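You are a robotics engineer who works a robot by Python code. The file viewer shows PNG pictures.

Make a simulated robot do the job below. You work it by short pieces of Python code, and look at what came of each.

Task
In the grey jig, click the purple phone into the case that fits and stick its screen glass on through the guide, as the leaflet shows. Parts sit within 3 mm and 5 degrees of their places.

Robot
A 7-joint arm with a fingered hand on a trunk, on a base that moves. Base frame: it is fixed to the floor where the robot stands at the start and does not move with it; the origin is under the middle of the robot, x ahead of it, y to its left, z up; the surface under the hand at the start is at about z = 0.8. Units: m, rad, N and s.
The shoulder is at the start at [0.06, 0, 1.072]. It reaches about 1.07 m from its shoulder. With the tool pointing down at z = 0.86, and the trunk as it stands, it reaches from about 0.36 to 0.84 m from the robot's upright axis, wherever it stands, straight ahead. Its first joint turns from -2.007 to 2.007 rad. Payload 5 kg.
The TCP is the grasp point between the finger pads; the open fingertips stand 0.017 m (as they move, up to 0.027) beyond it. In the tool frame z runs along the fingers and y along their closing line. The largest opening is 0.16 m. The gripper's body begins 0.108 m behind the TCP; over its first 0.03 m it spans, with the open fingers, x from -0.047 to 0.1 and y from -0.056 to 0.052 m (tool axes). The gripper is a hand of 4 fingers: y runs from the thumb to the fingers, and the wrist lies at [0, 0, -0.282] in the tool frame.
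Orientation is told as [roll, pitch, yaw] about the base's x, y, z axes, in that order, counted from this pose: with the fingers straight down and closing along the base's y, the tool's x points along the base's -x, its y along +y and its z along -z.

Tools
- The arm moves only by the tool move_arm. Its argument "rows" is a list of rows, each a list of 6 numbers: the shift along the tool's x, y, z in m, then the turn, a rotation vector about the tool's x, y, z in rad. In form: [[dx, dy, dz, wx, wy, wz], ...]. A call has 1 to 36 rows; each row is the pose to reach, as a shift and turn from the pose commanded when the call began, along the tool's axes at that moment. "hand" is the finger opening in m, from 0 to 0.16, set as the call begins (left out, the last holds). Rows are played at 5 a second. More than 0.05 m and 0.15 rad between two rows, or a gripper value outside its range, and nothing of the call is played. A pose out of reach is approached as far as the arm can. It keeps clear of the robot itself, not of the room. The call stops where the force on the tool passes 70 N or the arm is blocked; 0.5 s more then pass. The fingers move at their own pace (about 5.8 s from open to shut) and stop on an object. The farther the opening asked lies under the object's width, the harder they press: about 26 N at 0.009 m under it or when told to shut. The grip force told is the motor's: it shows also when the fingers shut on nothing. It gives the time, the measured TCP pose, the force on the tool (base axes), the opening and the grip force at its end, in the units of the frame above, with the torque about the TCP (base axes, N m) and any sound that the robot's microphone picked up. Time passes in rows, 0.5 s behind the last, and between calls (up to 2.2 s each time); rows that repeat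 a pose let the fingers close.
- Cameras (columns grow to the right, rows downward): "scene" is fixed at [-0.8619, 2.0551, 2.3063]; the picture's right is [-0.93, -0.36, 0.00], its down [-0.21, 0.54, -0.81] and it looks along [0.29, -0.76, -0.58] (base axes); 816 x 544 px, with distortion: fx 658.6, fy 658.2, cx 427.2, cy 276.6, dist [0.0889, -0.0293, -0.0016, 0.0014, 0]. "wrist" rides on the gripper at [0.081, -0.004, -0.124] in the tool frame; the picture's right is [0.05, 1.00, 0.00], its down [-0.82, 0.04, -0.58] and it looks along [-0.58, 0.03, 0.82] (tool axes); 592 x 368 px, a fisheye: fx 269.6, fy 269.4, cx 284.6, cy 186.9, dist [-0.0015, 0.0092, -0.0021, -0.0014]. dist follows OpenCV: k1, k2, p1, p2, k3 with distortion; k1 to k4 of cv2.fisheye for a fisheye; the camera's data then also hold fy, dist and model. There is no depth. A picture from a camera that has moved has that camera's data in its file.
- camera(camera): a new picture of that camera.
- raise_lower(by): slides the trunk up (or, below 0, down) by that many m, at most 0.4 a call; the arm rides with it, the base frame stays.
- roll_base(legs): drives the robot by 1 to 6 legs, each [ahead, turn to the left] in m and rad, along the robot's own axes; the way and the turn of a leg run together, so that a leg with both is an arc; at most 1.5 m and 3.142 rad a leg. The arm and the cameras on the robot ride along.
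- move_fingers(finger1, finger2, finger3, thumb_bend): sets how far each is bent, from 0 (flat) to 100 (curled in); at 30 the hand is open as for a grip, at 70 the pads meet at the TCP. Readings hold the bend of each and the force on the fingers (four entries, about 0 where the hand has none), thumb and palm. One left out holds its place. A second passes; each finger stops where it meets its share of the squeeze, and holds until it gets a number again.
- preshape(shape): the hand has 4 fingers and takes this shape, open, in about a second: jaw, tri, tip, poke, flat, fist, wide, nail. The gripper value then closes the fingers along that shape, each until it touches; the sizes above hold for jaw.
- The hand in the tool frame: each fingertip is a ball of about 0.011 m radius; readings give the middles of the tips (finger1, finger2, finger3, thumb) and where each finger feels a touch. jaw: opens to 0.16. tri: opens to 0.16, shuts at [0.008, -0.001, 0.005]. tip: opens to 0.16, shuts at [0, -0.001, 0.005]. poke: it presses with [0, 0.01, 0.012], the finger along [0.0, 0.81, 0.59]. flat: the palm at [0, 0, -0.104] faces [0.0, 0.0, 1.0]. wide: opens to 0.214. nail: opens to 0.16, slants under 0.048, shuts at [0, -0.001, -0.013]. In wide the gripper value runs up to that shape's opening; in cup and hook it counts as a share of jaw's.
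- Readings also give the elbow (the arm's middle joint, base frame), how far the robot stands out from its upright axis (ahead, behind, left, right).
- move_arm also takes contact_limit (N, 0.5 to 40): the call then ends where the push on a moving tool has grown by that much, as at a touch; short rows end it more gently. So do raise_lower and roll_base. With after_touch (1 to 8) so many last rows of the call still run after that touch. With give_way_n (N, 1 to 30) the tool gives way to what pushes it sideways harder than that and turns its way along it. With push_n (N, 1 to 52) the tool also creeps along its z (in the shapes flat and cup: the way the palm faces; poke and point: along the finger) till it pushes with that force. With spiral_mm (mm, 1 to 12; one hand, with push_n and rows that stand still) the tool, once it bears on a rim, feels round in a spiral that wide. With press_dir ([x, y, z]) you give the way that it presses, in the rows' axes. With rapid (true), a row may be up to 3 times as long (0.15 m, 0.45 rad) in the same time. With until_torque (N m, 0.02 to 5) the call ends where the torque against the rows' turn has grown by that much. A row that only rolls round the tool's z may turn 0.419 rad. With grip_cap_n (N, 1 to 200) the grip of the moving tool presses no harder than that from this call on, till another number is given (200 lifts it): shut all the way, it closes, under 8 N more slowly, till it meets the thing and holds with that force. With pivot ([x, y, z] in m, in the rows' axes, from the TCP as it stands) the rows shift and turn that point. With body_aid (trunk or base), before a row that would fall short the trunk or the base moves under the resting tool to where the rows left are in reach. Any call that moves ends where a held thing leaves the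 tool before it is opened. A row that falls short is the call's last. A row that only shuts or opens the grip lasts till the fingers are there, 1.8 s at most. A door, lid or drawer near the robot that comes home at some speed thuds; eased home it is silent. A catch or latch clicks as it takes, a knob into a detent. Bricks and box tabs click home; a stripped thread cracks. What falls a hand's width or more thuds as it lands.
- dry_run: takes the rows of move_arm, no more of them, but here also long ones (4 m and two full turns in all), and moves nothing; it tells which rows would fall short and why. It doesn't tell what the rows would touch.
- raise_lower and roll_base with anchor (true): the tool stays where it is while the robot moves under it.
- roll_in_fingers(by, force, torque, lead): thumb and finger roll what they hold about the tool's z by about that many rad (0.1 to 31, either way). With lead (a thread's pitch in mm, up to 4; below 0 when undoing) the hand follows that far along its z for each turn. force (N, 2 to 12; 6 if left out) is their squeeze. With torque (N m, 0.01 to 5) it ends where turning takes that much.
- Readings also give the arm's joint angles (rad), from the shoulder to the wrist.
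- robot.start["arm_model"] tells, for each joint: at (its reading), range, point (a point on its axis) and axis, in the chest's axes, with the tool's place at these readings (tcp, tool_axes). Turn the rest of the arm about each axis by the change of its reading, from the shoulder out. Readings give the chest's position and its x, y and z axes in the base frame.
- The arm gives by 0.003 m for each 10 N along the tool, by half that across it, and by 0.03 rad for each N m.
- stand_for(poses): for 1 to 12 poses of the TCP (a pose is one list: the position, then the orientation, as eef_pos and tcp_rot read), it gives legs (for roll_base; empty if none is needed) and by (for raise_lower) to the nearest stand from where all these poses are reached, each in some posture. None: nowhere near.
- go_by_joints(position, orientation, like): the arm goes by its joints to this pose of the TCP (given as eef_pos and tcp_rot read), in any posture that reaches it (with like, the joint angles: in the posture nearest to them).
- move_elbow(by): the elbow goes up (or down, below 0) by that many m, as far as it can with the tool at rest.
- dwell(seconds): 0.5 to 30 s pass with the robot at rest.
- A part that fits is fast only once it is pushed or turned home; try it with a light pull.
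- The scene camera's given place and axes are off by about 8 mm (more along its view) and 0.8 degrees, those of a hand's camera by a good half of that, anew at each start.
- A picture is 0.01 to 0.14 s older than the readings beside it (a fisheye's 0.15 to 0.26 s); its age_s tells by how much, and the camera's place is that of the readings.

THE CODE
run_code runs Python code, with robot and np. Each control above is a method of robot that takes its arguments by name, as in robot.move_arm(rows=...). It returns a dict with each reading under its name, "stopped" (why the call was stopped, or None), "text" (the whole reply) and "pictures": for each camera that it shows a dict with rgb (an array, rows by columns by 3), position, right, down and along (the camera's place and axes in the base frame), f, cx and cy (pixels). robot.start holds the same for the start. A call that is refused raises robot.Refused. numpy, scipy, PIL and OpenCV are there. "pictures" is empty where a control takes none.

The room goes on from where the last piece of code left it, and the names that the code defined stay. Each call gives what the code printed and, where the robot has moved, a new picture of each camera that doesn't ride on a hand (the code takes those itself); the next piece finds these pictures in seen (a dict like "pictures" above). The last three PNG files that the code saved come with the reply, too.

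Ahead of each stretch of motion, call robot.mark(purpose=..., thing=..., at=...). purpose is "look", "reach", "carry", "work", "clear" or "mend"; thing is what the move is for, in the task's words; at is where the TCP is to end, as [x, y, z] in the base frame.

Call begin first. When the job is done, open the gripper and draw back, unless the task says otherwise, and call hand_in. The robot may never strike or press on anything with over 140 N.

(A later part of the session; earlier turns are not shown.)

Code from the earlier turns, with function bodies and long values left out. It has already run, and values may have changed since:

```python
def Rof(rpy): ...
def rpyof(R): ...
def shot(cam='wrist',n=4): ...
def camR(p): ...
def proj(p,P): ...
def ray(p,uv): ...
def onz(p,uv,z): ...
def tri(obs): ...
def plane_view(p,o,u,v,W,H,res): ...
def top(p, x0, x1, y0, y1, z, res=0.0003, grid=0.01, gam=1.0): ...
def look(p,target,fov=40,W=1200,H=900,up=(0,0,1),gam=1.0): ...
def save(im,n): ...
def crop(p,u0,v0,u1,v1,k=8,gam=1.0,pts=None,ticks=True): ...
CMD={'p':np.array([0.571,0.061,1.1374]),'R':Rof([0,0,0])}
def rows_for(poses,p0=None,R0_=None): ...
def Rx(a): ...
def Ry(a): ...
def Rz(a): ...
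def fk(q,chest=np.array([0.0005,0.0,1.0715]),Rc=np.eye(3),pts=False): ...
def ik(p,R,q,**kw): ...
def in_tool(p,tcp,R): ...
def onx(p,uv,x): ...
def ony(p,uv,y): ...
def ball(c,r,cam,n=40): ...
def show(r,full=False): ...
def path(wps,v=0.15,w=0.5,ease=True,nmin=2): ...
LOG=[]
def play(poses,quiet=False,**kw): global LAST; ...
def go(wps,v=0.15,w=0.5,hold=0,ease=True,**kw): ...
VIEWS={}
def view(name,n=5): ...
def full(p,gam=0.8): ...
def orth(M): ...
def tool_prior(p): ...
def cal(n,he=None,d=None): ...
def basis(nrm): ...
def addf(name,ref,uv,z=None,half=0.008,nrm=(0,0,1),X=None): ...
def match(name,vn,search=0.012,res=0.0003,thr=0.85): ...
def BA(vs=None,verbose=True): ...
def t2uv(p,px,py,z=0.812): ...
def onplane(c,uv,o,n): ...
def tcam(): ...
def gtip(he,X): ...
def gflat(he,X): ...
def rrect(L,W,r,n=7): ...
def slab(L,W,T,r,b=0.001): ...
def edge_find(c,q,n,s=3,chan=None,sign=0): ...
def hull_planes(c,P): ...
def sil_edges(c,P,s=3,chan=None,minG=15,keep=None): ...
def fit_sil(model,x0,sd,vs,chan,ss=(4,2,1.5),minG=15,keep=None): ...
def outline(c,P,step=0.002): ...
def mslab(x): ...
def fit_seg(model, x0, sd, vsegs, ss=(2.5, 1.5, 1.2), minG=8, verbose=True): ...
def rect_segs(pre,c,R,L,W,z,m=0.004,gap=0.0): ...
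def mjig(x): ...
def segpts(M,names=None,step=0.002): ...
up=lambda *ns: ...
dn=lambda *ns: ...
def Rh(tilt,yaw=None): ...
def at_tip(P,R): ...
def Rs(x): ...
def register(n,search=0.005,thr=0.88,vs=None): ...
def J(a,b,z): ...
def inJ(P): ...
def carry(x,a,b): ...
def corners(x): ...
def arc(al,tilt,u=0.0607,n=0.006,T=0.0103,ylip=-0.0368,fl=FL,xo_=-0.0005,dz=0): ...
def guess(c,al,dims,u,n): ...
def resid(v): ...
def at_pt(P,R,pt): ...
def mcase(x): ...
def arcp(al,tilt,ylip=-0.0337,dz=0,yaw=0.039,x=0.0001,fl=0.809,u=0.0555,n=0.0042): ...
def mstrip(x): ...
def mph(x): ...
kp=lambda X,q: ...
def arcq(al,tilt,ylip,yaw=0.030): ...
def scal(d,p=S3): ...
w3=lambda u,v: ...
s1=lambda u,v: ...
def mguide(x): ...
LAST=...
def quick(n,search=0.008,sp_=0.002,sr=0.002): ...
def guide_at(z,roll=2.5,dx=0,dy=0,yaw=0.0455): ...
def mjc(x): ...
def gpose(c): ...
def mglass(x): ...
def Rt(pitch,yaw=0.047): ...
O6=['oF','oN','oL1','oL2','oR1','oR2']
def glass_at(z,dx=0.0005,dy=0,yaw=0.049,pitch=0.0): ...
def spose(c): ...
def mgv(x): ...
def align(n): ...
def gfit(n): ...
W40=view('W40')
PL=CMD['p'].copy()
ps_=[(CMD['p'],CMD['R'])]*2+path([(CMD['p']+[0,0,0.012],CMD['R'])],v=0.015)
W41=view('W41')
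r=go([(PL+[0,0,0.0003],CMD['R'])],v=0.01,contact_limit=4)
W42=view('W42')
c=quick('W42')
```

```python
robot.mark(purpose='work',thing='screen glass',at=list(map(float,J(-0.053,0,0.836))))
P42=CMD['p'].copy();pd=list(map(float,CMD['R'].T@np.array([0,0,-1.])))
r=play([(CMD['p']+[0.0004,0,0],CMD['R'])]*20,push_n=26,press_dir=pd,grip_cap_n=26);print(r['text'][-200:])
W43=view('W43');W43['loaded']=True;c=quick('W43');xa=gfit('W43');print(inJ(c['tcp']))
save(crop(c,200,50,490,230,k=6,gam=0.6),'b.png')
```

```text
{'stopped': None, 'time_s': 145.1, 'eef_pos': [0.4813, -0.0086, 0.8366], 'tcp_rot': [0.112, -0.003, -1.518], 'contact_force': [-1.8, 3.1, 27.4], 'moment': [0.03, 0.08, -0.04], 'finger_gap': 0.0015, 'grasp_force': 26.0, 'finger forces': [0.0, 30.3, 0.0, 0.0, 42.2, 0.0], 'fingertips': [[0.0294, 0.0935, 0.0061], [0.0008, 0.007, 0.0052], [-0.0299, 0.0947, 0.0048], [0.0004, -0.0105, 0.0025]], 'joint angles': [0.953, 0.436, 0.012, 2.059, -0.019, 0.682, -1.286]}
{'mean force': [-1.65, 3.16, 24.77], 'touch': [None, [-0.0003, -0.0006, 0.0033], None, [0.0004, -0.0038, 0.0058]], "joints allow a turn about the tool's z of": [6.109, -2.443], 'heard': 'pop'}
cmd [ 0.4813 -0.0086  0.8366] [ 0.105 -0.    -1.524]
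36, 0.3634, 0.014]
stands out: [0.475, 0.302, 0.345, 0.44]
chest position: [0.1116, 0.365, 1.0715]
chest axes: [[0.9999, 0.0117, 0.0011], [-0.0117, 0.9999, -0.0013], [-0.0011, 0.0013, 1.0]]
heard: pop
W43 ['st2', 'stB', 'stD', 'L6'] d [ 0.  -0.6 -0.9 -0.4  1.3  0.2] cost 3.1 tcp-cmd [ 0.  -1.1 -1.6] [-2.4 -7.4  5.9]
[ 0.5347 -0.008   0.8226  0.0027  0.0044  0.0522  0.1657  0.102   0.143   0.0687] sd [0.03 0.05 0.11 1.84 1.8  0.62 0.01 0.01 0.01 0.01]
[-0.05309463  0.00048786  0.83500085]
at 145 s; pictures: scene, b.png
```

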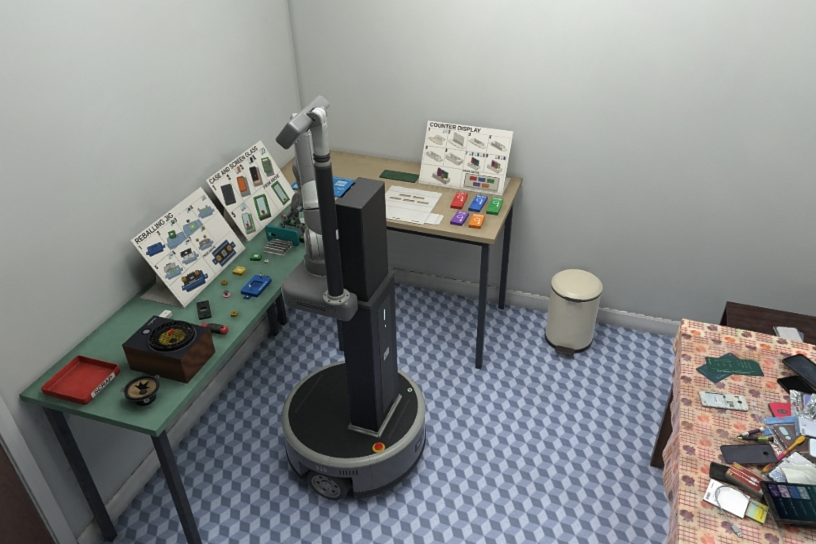

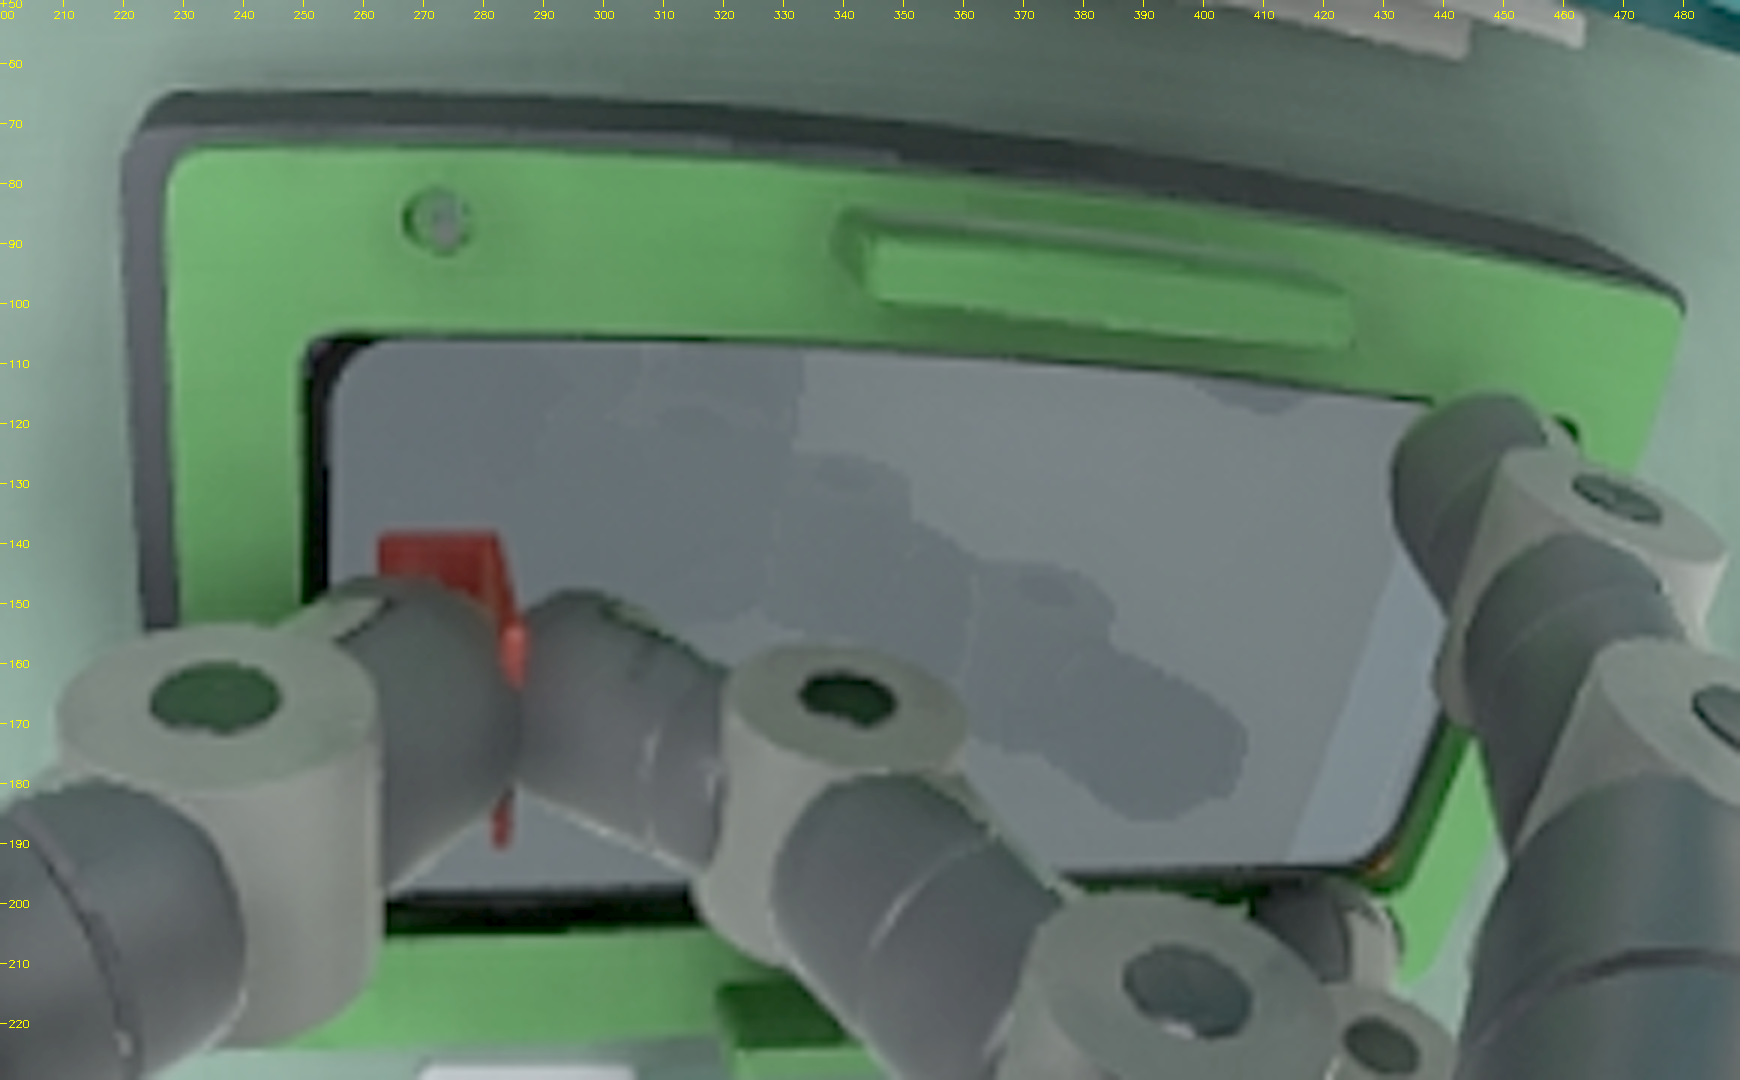

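```python
import inspect
print(LAST['text'])
print(list(VIEWS.keys())[-12:])
for c_,r_ in LOG[-10:]:
    print(np.round(c_['p'],4), r_['eef_pos'], r_.get('force'), [ (k,v) for k,v in r_.items() if 'hear' in k or 'sound' in k or 'mean' in k])
print(LAST.keys())
ims=[crop(VIEWS[n],200,50,490,230,k=3) for n in ('W40','W41','W42','W43') if n in VIEWS]
save(np.vstack([np.hstack(ims[:2]),np.hstack(ims[2:])]),'cmp.png')
save(full(VIEWS['W43']),'f.png')
```

```text
time_s: 145.1
eef_pos: [0.4813, -0.0086, 0.8366]
tcp_rot: [0.112, -0.003, -1.518]
contact_force: [-1.8, 3.1, 27.4]
mean force: [-1.65, 3.16, 24.77]
moment: [0.03, 0.08, -0.04]
finger_gap: 0.0015
grasp_force: 26.0
shape: tip
bend: [27.0, 71.0, 26.0, 69.0]
finger forces: [0.0, 30.3, 0.0, 0.0, 42.2, 0.0]
fingertips: [[0.0294, 0.0935, 0.0061], [0.0008, 0.007, 0.0052], [-0.0299, 0.0947, 0.0048], [0.0004, -0.0105, 0.0025]]
touch: [-, [-0.0003, -0.0006, 0.0033], -, [0.0004, -0.0038, 0.0058]]
joint angles: [0.953, 0.436, 0.012, 2.059, -0.019, 0.682, -1.286]
elbow: [0.2887, 0.2027, 1.4055]
joints allow a turn about the tool's z of: [6.109, -2.443]
trunk travel left (down, up): [-0.681, 0.309]
robot x, y, heading: [0.1136, 0.3634, 0.014]
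stands out: [0.475, 0.302, 0.345, 0.44]
chest position: [0.1116, 0.365, 1.0715]
chest axes: [[0.9999, 0.0117, 0.0011], [-0.0117, 0.9999, -0.0013], [-0.0011, 0.0013, 1.0]]
heard: pop
['W32', 'W33', 'W34', 'W35', 'W36', 'W37', 'W38', 'W39', 'W40', 'W41', 'W42', 'W43']
[ 0.5476 -0.0079  0.8382] [0.5476, -0.0079, 0.8382] None [('mean force', [-1.52, 1.77, 15.78])]
[ 0.4815 -0.0101  0.864 ] [0.4816, -0.0103, 0.8616] None []
[ 0.4796 -0.0096  0.845 ] [0.4796, -0.0096, 0.845] None []
[ 0.4796 -0.0096  0.845 ] [0.4799, -0.0096, 0.8448] None [('mean force', [0.57, 0.02, 0.35])]
[ 0.4796 -0.0096  0.8485] [0.481, -0.0083, 0.8478] None [('mean force', [0.06, 0.12, -0.07])]
[ 0.4796 -0.0099  0.8445] [0.4812, -0.0099, 0.8452] None []
[ 0.4796 -0.0099  0.839 ] [0.481, -0.0086, 0.8393] None []
[ 0.4796 -0.0099  0.851 ] [0.4808, -0.0097, 0.8493] None [('mean force', [0.25, 0.2, 0.27])]
[ 0.4796 -0.0099  0.8393] [0.4807, -0.0087, 0.8383] None []
[ 0.4813 -0.0086  0.8366] [0.4813, -0.0086, 0.8366] None [('mean force', [-1.65, 3.16, 24.77]), ('heard', 'pop')]
dict_keys(['stopped', 'text', 'time_s', 'eef_pos', 'tcp_rot', 'contact_force', 'mean force', 'moment', 'finger_gap', 'grasp_force', 'shape', 'bend', 'finger forces', 'fingertips', 'touch', 'joint angles', 'elbow', "joints allow a turn about the tool's z of", 'trunk travel left (down, up)', 'robot x, y, heading', 'stands out', 'chest position', 'chest axes', 'heard', 'pictures'])
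at 145 s; pictures: cmp.png, f.png
```

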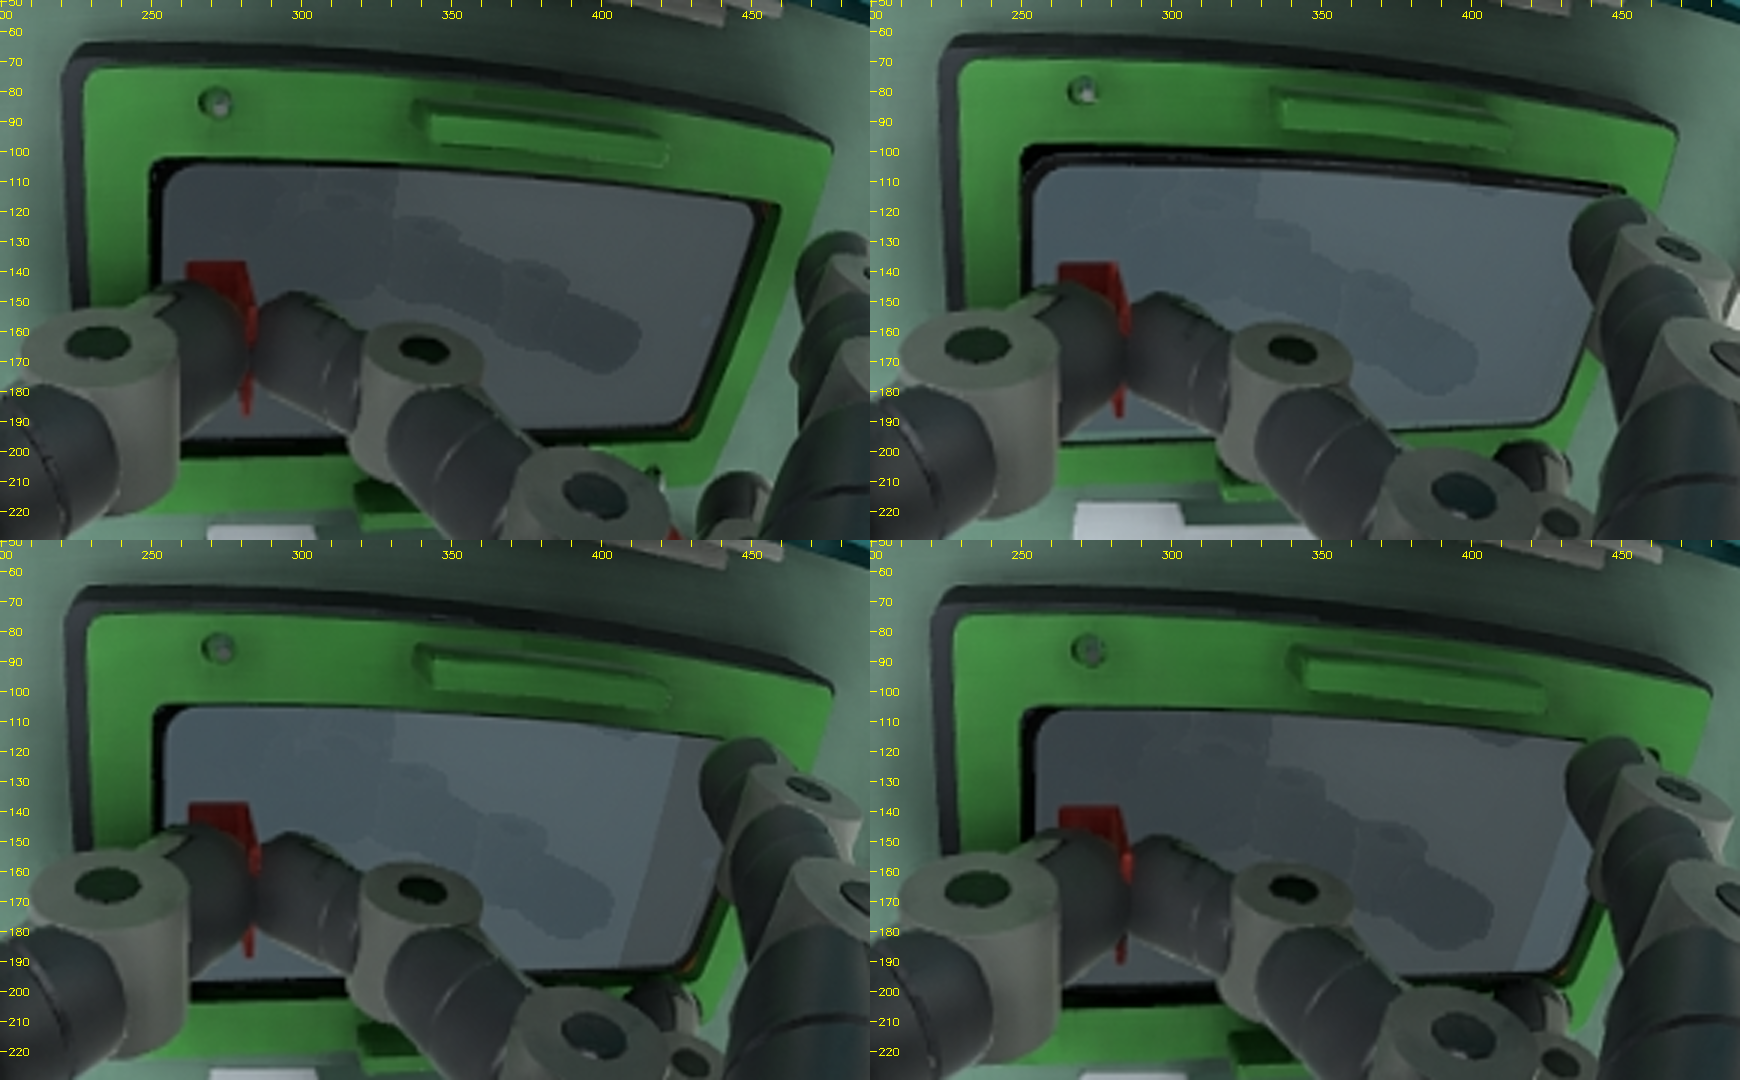

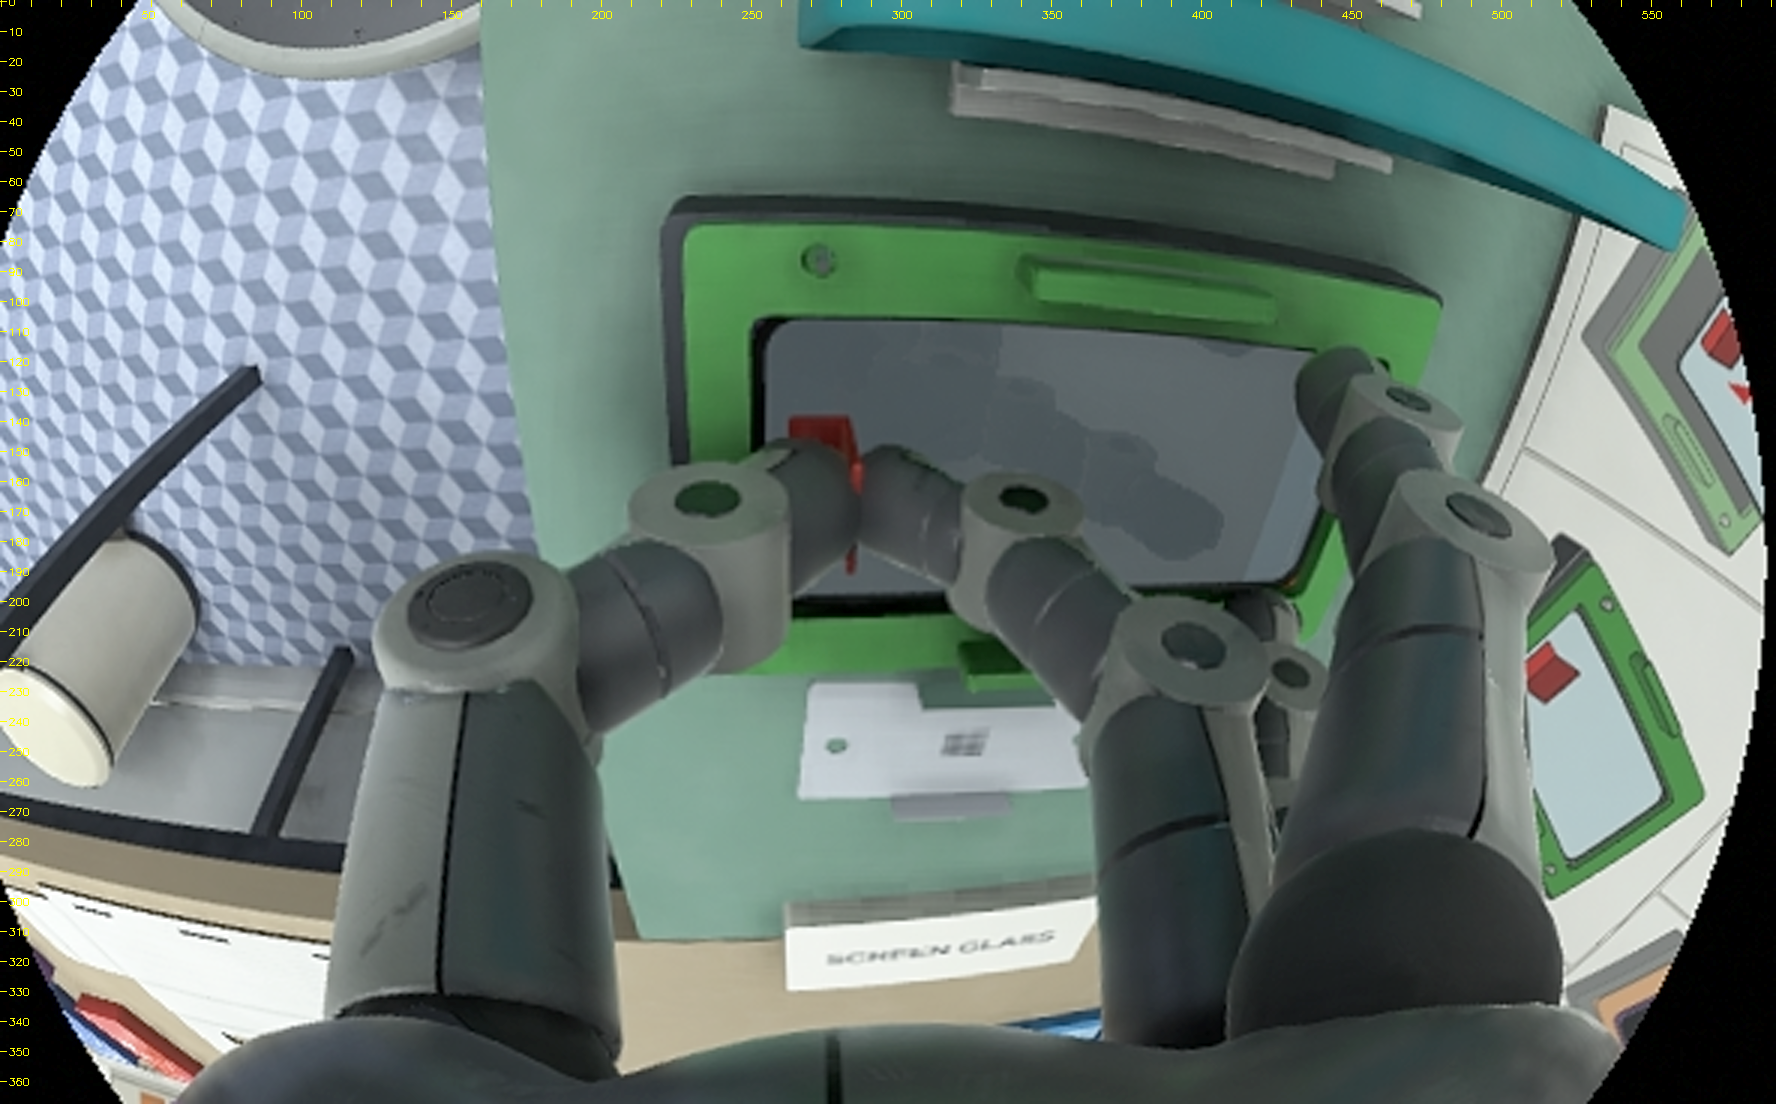

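```python
CMD['p']=np.array([0.4798,-0.0099,0.8288]); R6=CMD['R'].copy()
robot.mark(purpose='work',thing='screen glass',at=[0.4805,-0.009,0.841])
r=go([(CMD['p']+[0,0,0.0095],R6)],v=0.012,hold=3)
p=view('W44'); p['loaded']=True
save(np.hstack([crop(VIEWS[n],200,50,490,230,k=3) for n in ('W43','W44')]),'cmp.png')
```

```text
{'stopped': None, 'time_s': 147.2, 'eef_pos': [0.4814, -0.0087, 0.8375], 'tcp_rot': [0.112, 0.002, -1.518], 'contact_force': [-1.1, 3.8, 8.7], 'moment': [0.02, 0.0, -0.03], 'finger_gap': 0.0012, 'grasp_force': 26.7, 'finger forces': [0.1, 25.6, 0.1, 0.0, 28.0, 0.1], 'fingertips': [[0.0294, 0.0935, 0.0061], [0.0008, 0.007, 0.0052], [-0.0299, 0.0947, 0.0048], [-0.0002, -0.011, 0.0026]], 'joint angles': [0.953, 0.435, 0.012, 2.058, -0.021, 0.691, -1.29]}
{'mean force': [-1.5, 3.02, 8.03], 'touch': [None, [-0.0001, -0.0008, 0.0041], None, [0.0004, -0.0024, 0.0033]], "joints allow a turn about the tool's z of": [6.109, -2.443]}
cmd [ 0.4798 -0.0099  0.8383] [ 0.105 -0.    -1.524]
at 147 s; pictures: scene, cmp.png
```

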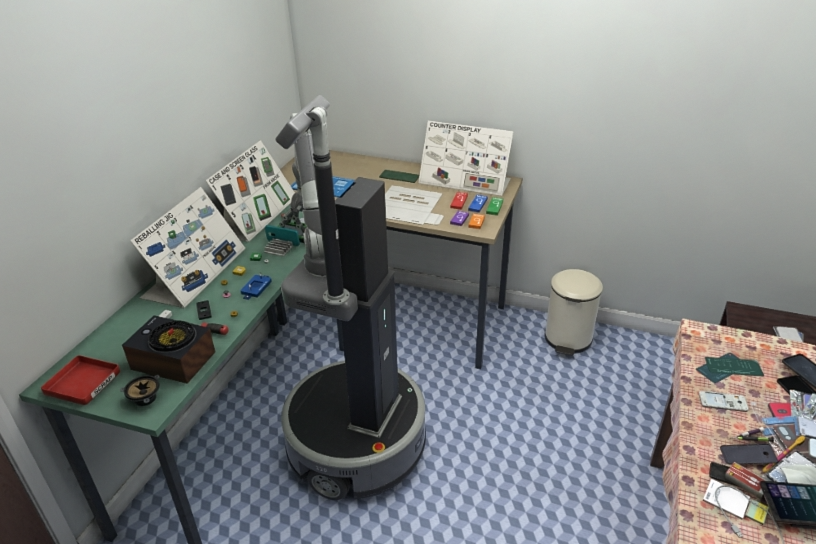

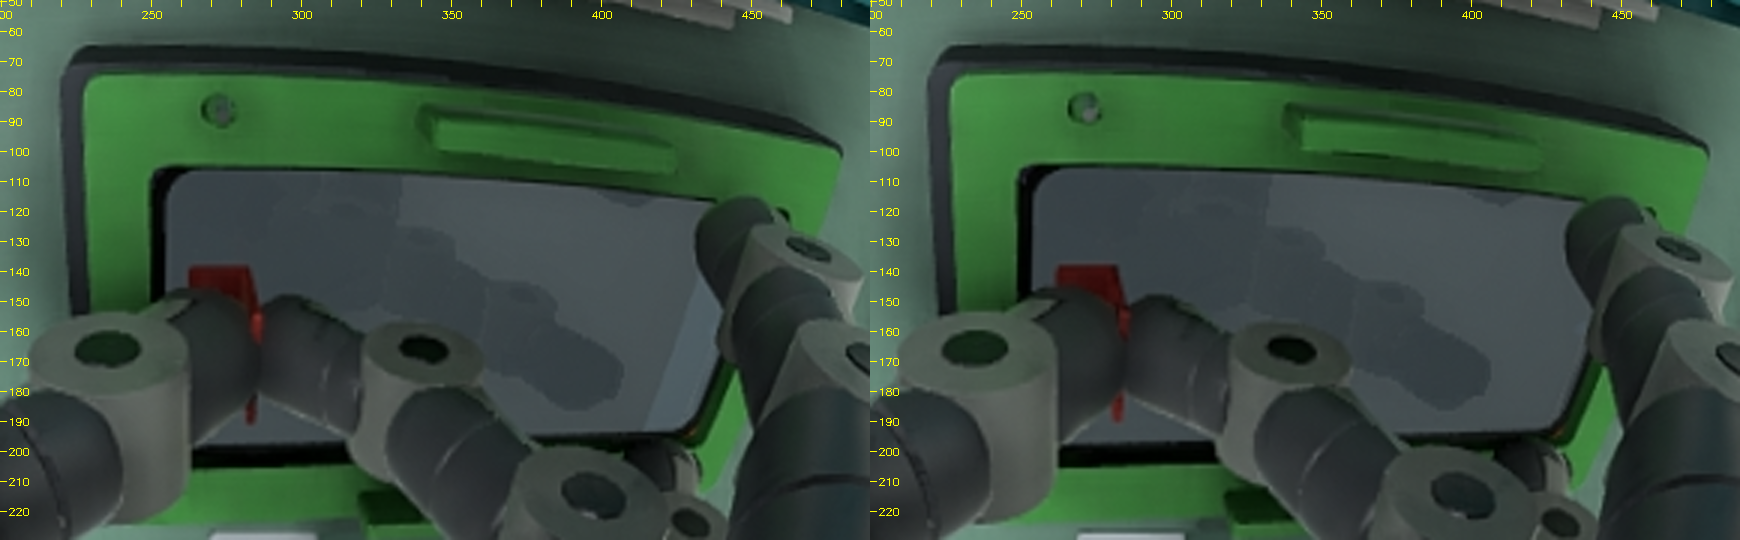

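```python
r=go([(CMD['p']+[0,0.0003,0.007],R6)],v=0.010,hold=5)
p=view('W45'); p['loaded']=True
save(np.hstack([crop(VIEWS[n],200,50,490,230,k=3) for n in ('W44','W45')]),'cmp.png')
```

```text
{'stopped': None, 'time_s': 149.7, 'eef_pos': [0.4812, -0.0083, 0.8411], 'tcp_rot': [0.109, 0.001, -1.518], 'contact_force': [0.2, 0.2, 0.6], 'moment': [0.01, 0.01, -0.04], 'finger_gap': 0.001, 'grasp_force': 27.1, 'finger forces': [0.0, 23.6, 0.0, 0.0, 23.2, 0.0], 'fingertips': [[0.0294, 0.0935, 0.0061], [0.0008, 0.007, 0.0052], [-0.0299, 0.0947, 0.0048], [-0.0002, -0.011, 0.0026]], 'joint angles': [0.953, 0.424, 0.01, 2.058, -0.028, 0.703, -1.29]}
{'mean force': [0.15, -0.2, -0.11], 'touch': [None, [0.0004, -0.0008, 0.0041], None, [-0.0009, -0.0018, 0.0031]], "joints allow a turn about the tool's z of": [6.109, -2.443], 'heard': 'snap'}
cmd [ 0.4798 -0.0096  0.8453] [ 0.105 -0.    -1.524]
at 150 s; pictures: scene, cmp.png
```

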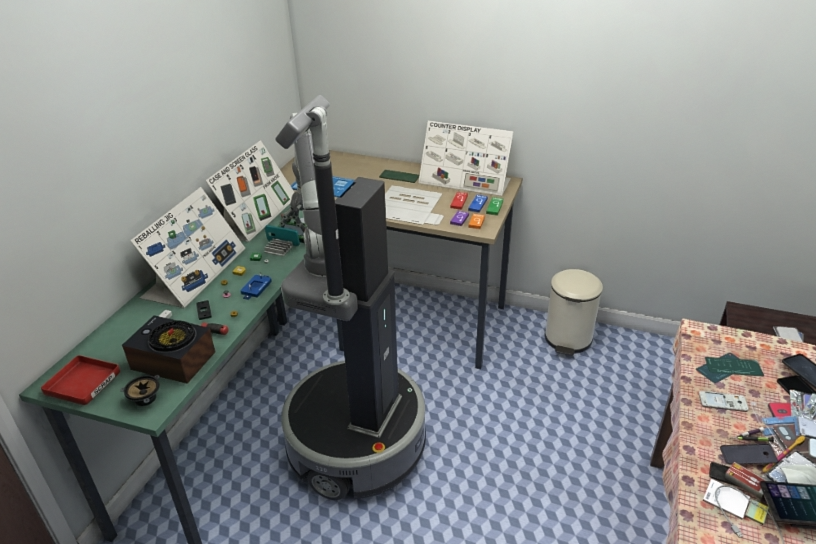

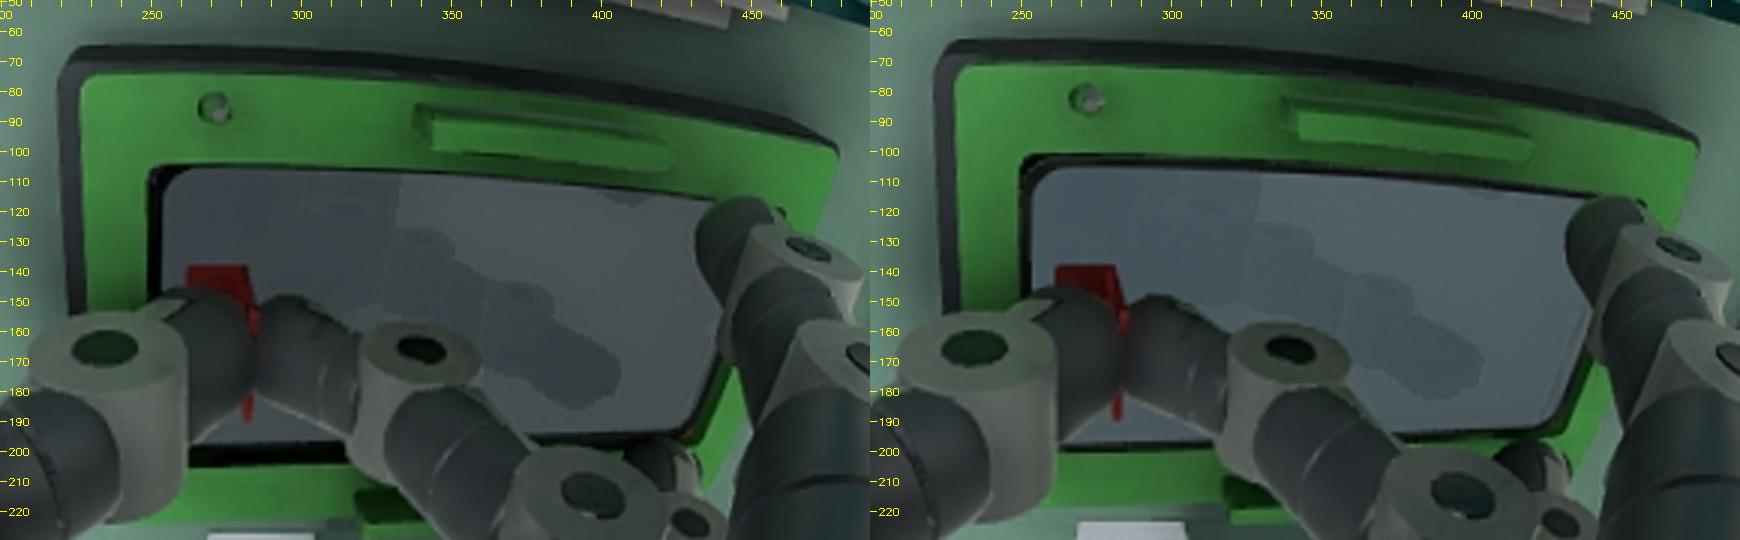

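```python
for i,(c_,r_) in enumerate(LOG):
    print(i,r_['time_s'],np.round(c_['p'],4), r_['eef_pos'], r_.get('contact_force'), r_.get('mean force'), r_.get('finger_gap'), r_.get('heard'), r_['stopped'])
print(LAST['text'])
a=[crop(VIEWS[n],215,60,345,150,k=7,gam=0.5) for n in ('W44','W45','W42','W41')]
save(np.vstack([np.hstack(a[:2]),np.hstack(a[2:])]),'cmp.png')
a=[crop(VIEWS[n],345,140,475,230,k=7,gam=0.5) for n in ('W44','W45','W42','W41')]
save(np.vstack([np.hstack(a[:2]),np.hstack(a[2:])]),'cmp2.png')
```

```text
0 3.4 [0.55  0.075 1.06 ] [0.5491, 0.0741, 1.0608] [0.2, 0.1, -0.1] None 0.1599 None None
1 6.4 [0.533 0.135 0.965] [0.5335, 0.1366, 0.964] [-0.4, -1.3, 0.6] None 0.1599 None None
2 8.3 [0.5375 0.1455 0.9033] [0.5368, 0.1464, 0.9028] [0.0, -0.1, 0.9] None 0.1599 None None
3 10.3 [0.5374 0.1457 0.8676] [0.5363, 0.1465, 0.868] [0.0, 0.2, 0.5] None 0.1599 None None
4 11.9 [0.5374 0.1457 0.8676] [0.5359, 0.1481, 0.8678] [0.2, -0.3, 0.3] [0.09, -0.01, -0.08] 0.1503 None None
5 16.3 [ 0.5346 -0.0033  0.88  ] [0.5327, -0.0015, 0.8797] [-0.1, 0.0, -0.7] None 0.1508 None None
6 19.2 [0.5342 0.0067 0.8463] [0.533, 0.0066, 0.8471] [0.9, 0.8, 0.6] None 0.1508 None None
7 21.7 [0.534  0.0143 0.8349] [0.5345, 0.0137, 0.8358] [-0.7, -0.3, -0.3] None 0.1508 None None
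8 22.7 [0.534  0.0128 0.8349] [0.5323, 0.0135, 0.8341] [-0.1, -0.7, 2.4] None 0.1508 None None
9 26.0 [0.534  0.0158 0.9049] [0.5347, 0.016, 0.9052] [0.5, 0.2, 0.0] None 0.16 None None
10 28.4 [0.4419 0.0339 0.844 ] [0.4424, 0.0337, 0.8424] [-0.5, 0.0, -0.1] None 0.16 None None
11 31.3 [0.4426 0.0189 0.8335] [0.441, 0.0184, 0.8329] [0.9, 0.1, 0.9] None 0.16 None None
12 34.0 [0.5392 0.112  0.905 ] [0.5386, 0.1123, 0.9053] [0.0, 0.0, -0.5] None 0.16 None None
13 36.4 [0.5396 0.1107 0.861 ] [0.5406, 0.1111, 0.8605] [-0.9, -0.2, -0.3] None 0.16 None None
14 38.1 [0.5396 0.1107 0.861 ] [0.5406, 0.1112, 0.8603] [1.0, 0.2, 0.1] [0.17, 0.05, 0.13] 0.1458 None None
15 42.5 [ 0.5348 -0.0167  0.881 ] [0.535, -0.0159, 0.8809] [0.5, 0.1, -2.0] None 0.1466 None None
16 45.9 [0.5341 0.0042 0.8467] [0.5331, 0.0048, 0.8478] [0.3, -0.4, -0.4] None 0.1466 None None
17 48.0 [0.5343 0.004  0.8351] [0.5348, 0.0043, 0.8354] [0.7, 0.5, 0.4] None 0.1466 None None
18 50.8 [0.5343 0.009  0.8751] [0.5352, 0.0093, 0.8759] [0.2, 0.6, 0.6] None 0.1592 None None
19 54.5 [ 0.5342 -0.0038  0.8385] [0.5341, -0.0038, 0.8403] [0.0, 0.5, 0.5] None 0.0801 None None
20 56.0 [ 0.5361 -0.0037  0.8364] [0.5361, -0.0037, 0.8364] [-1.4, 0.7, 21.6] [-0.81, 0.2, 16.35] 0.0798 snap None
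21 58.4 [0.53 0.   1.02] [0.5279, 0.0006, 1.0113] [0.3, 0.5, -1.0] None 0.0808 None None
22 68.4 [0.715 0.795 0.965] [0.7162, 0.7912, 0.9643] [0.2, -0.5, 0.0] None 0.1243 None None
23 70.5 [0.742 0.79  0.852] [0.7408, 0.7929, 0.8531] [-0.4, -0.3, 0.0] None 0.1139 None None
24 72.4 [0.7417 0.7887 0.8197] [0.7404, 0.7916, 0.8203] [-0.2, 0.3, -0.4] None 0.1139 None None
25 74.4 [0.7417 0.7887 0.8197] [0.7403, 0.7915, 0.8204] [-0.5, 0.6, -0.5] [0.2, -0.06, 0.18] 0.0891 None None
26 78.1 [0.49  0.615 1.   ] [0.4907, 0.6176, 1.001] [-0.8, 0.8, -0.4] None 0.0891 None None
27 84.3 [ 0.5351 -0.0108  0.8608] [0.5356, -0.0098, 0.8595] [-1.0, -0.4, -0.7] None 0.0891 None None
28 87.1 [ 0.5338 -0.0118  0.8411] [0.5345, -0.0105, 0.842] [0.5, 0.1, 0.0] None 0.0891 None None
29 88.4 [ 0.5339 -0.013   0.8412] [0.5339, -0.013, 0.8412] [-0.5, 0.0, 1.5] None 0.0886 None stopped in row 3: the force on the tool changed by as much as was asked; the commanded pose now lies on the row's line, as far along as the tool got
30 91.5 [ 0.5339 -0.015   0.8762] [0.5352, -0.0123, 0.875] [0.1, 0.9, -0.5] None 0.1016 None None
31 93.4 [ 0.515 -0.085  0.925] [0.5119, -0.086, 0.926] [-0.4, 1.3, 0.0] None 0.1016 None None
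32 99.8 [ 0.4929 -0.2374  0.8645] [0.4901, -0.2398, 0.864] [-0.5, 0.0, -0.1] None 0.0255 None None
33 101.9 [ 0.4941 -0.2354  0.833 ] [0.4904, -0.2377, 0.8336] [0.3, -0.1, 0.3] None 0.0255 None None
34 104.4 [ 0.4941 -0.2354  0.833 ] [0.4903, -0.2379, 0.8333] [0.1, -0.3, 0.5] [0.13, 0.25, 0.12] 0.0002 None None
35 106.3 [ 0.4931 -0.2234  0.883 ] [0.4891, -0.2262, 0.884] [0.4, 0.0, -0.2] None 0.0002 None None
36 110.2 [ 0.4812 -0.0102  0.855 ] [0.4806, -0.0103, 0.8575] [-0.5, 1.5, 0.5] None 0.0002 None None
37 111.7 [ 0.4816 -0.0103  0.8455] [0.4818, -0.0102, 0.8467] [0.6, -0.1, -0.2] None 0.0002 None None
38 113.6 [ 0.4797 -0.0106  0.8413] [0.4792, -0.0105, 0.8428] [0.7, 0.4, 0.3] None 0.0002 None None
39 115.2 [ 0.4812 -0.0106  0.841 ] [0.4816, -0.0096, 0.8443] [-0.3, -1.5, 0.2] None 0.0002 None None
40 116.9 [ 0.4813 -0.0106  0.8378] [0.4805, -0.0097, 0.8383] [-0.3, 0.0, 0.4] None 0.0002 None None
41 121.4 [ 0.5464 -0.0072  0.841 ] [0.5469, -0.0067, 0.8436] [0.4, 0.1, 0.4] None 0.0558 None None
42 124.7 [ 0.5476 -0.0079  0.8382] [0.5476, -0.0079, 0.8382] [-2.8, 2.6, 20.0] [-1.52, 1.77, 15.78] 0.0557 None None
43 127.2 [ 0.4815 -0.0101  0.864 ] [0.4816, -0.0103, 0.8616] [0.3, -0.2, -0.7] None 0.0198 None None
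44 129.0 [ 0.4796 -0.0096  0.845 ] [0.4796, -0.0096, 0.845] [-0.1, 0.7, 1.1] None 0.0205 None stopped in row 6: the force on the tool changed by as much as was asked; the commanded pose now lies on the row's line, as far along as the tool got
45 131.5 [ 0.4796 -0.0096  0.845 ] [0.4799, -0.0096, 0.8448] [1.8, -1.1, -0.1] [0.57, 0.02, 0.35] 0.0001 None None
46 133.7 [ 0.4796 -0.0096  0.8485] [0.481, -0.0083, 0.8478] [0.3, -0.4, -0.3] [0.06, 0.12, -0.07] 0.0001 None None
47 134.8 [ 0.4796 -0.0099  0.8445] [0.4812, -0.0099, 0.8452] [1.2, -0.6, 1.8] None 0.0001 None None
48 136.4 [ 0.4796 -0.0099  0.839 ] [0.481, -0.0086, 0.8393] [1.1, 0.5, 3.7] None 0.0001 None None
49 138.9 [ 0.4796 -0.0099  0.851 ] [0.4808, -0.0097, 0.8493] [-0.4, -0.5, -0.4] [0.25, 0.2, 0.27] 0.0001 None None
50 140.9 [ 0.4796 -0.0099  0.8393] [0.4807, -0.0087, 0.8383] [-0.2, 0.6, 1.7] None 0.0001 None None
51 145.1 [ 0.4813 -0.0086  0.8366] [0.4813, -0.0086, 0.8366] [-1.8, 3.1, 27.4] [-1.65, 3.16, 24.77] 0.0015 pop None
52 147.2 [ 0.4798 -0.0099  0.8383] [0.4814, -0.0087, 0.8375] [-1.1, 3.8, 8.7] [-1.5, 3.02, 8.03] 0.0012 None None
53 149.7 [ 0.4798 -0.0096  0.8453] [0.4812, -0.0083, 0.8411] [0.2, 0.2, 0.6] [0.15, -0.2, -0.11] 0.001 snap None
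time_s: 149.7
eef_pos: [0.4812, -0.0083, 0.8411]
tcp_rot: [0.109, 0.001, -1.518]
contact_force: [0.2, 0.2, 0.6]
mean force: [0.15, -0.2, -0.11]
moment: [0.01, 0.01, -0.04]
finger_gap: 0.001
grasp_force: 27.1
shape: tip
bend: [27.0, 72.0, 26.0, 69.0]
finger forces: [0.0, 23.6, 0.0, 0.0, 23.2, 0.0]
fingertips: [[0.0294, 0.0935, 0.0061], [0.0008, 0.007, 0.0052], [-0.0299, 0.0947, 0.0048], [-0.0002, -0.011, 0.0026]]
touch: [-, [0.0004, -0.0008, 0.0041], -, [-0.0009, -0.0018, 0.0031]]
joint angles: [0.953, 0.424, 0.01, 2.058, -0.028, 0.703, -1.29]
elbow: [0.288, 0.2065, 1.4089]
joints allow a turn about the tool's z of: [6.109, -2.443]
trunk travel left (down, up): [-0.681, 0.309]
robot x, y, heading: [0.1136, 0.3634, 0.014]
stands out: [0.475, 0.302, 0.345, 0.442]
chest position: [0.1114, 0.3633, 1.0713]
chest axes: [[0.9999, 0.0117, -0.0001], [-0.0117, 0.9999, 0.0001], [0.0001, -0.0001, 1.0]]
heard: snap
at 150 s; pictures: cmp.png, cmp2.png
```

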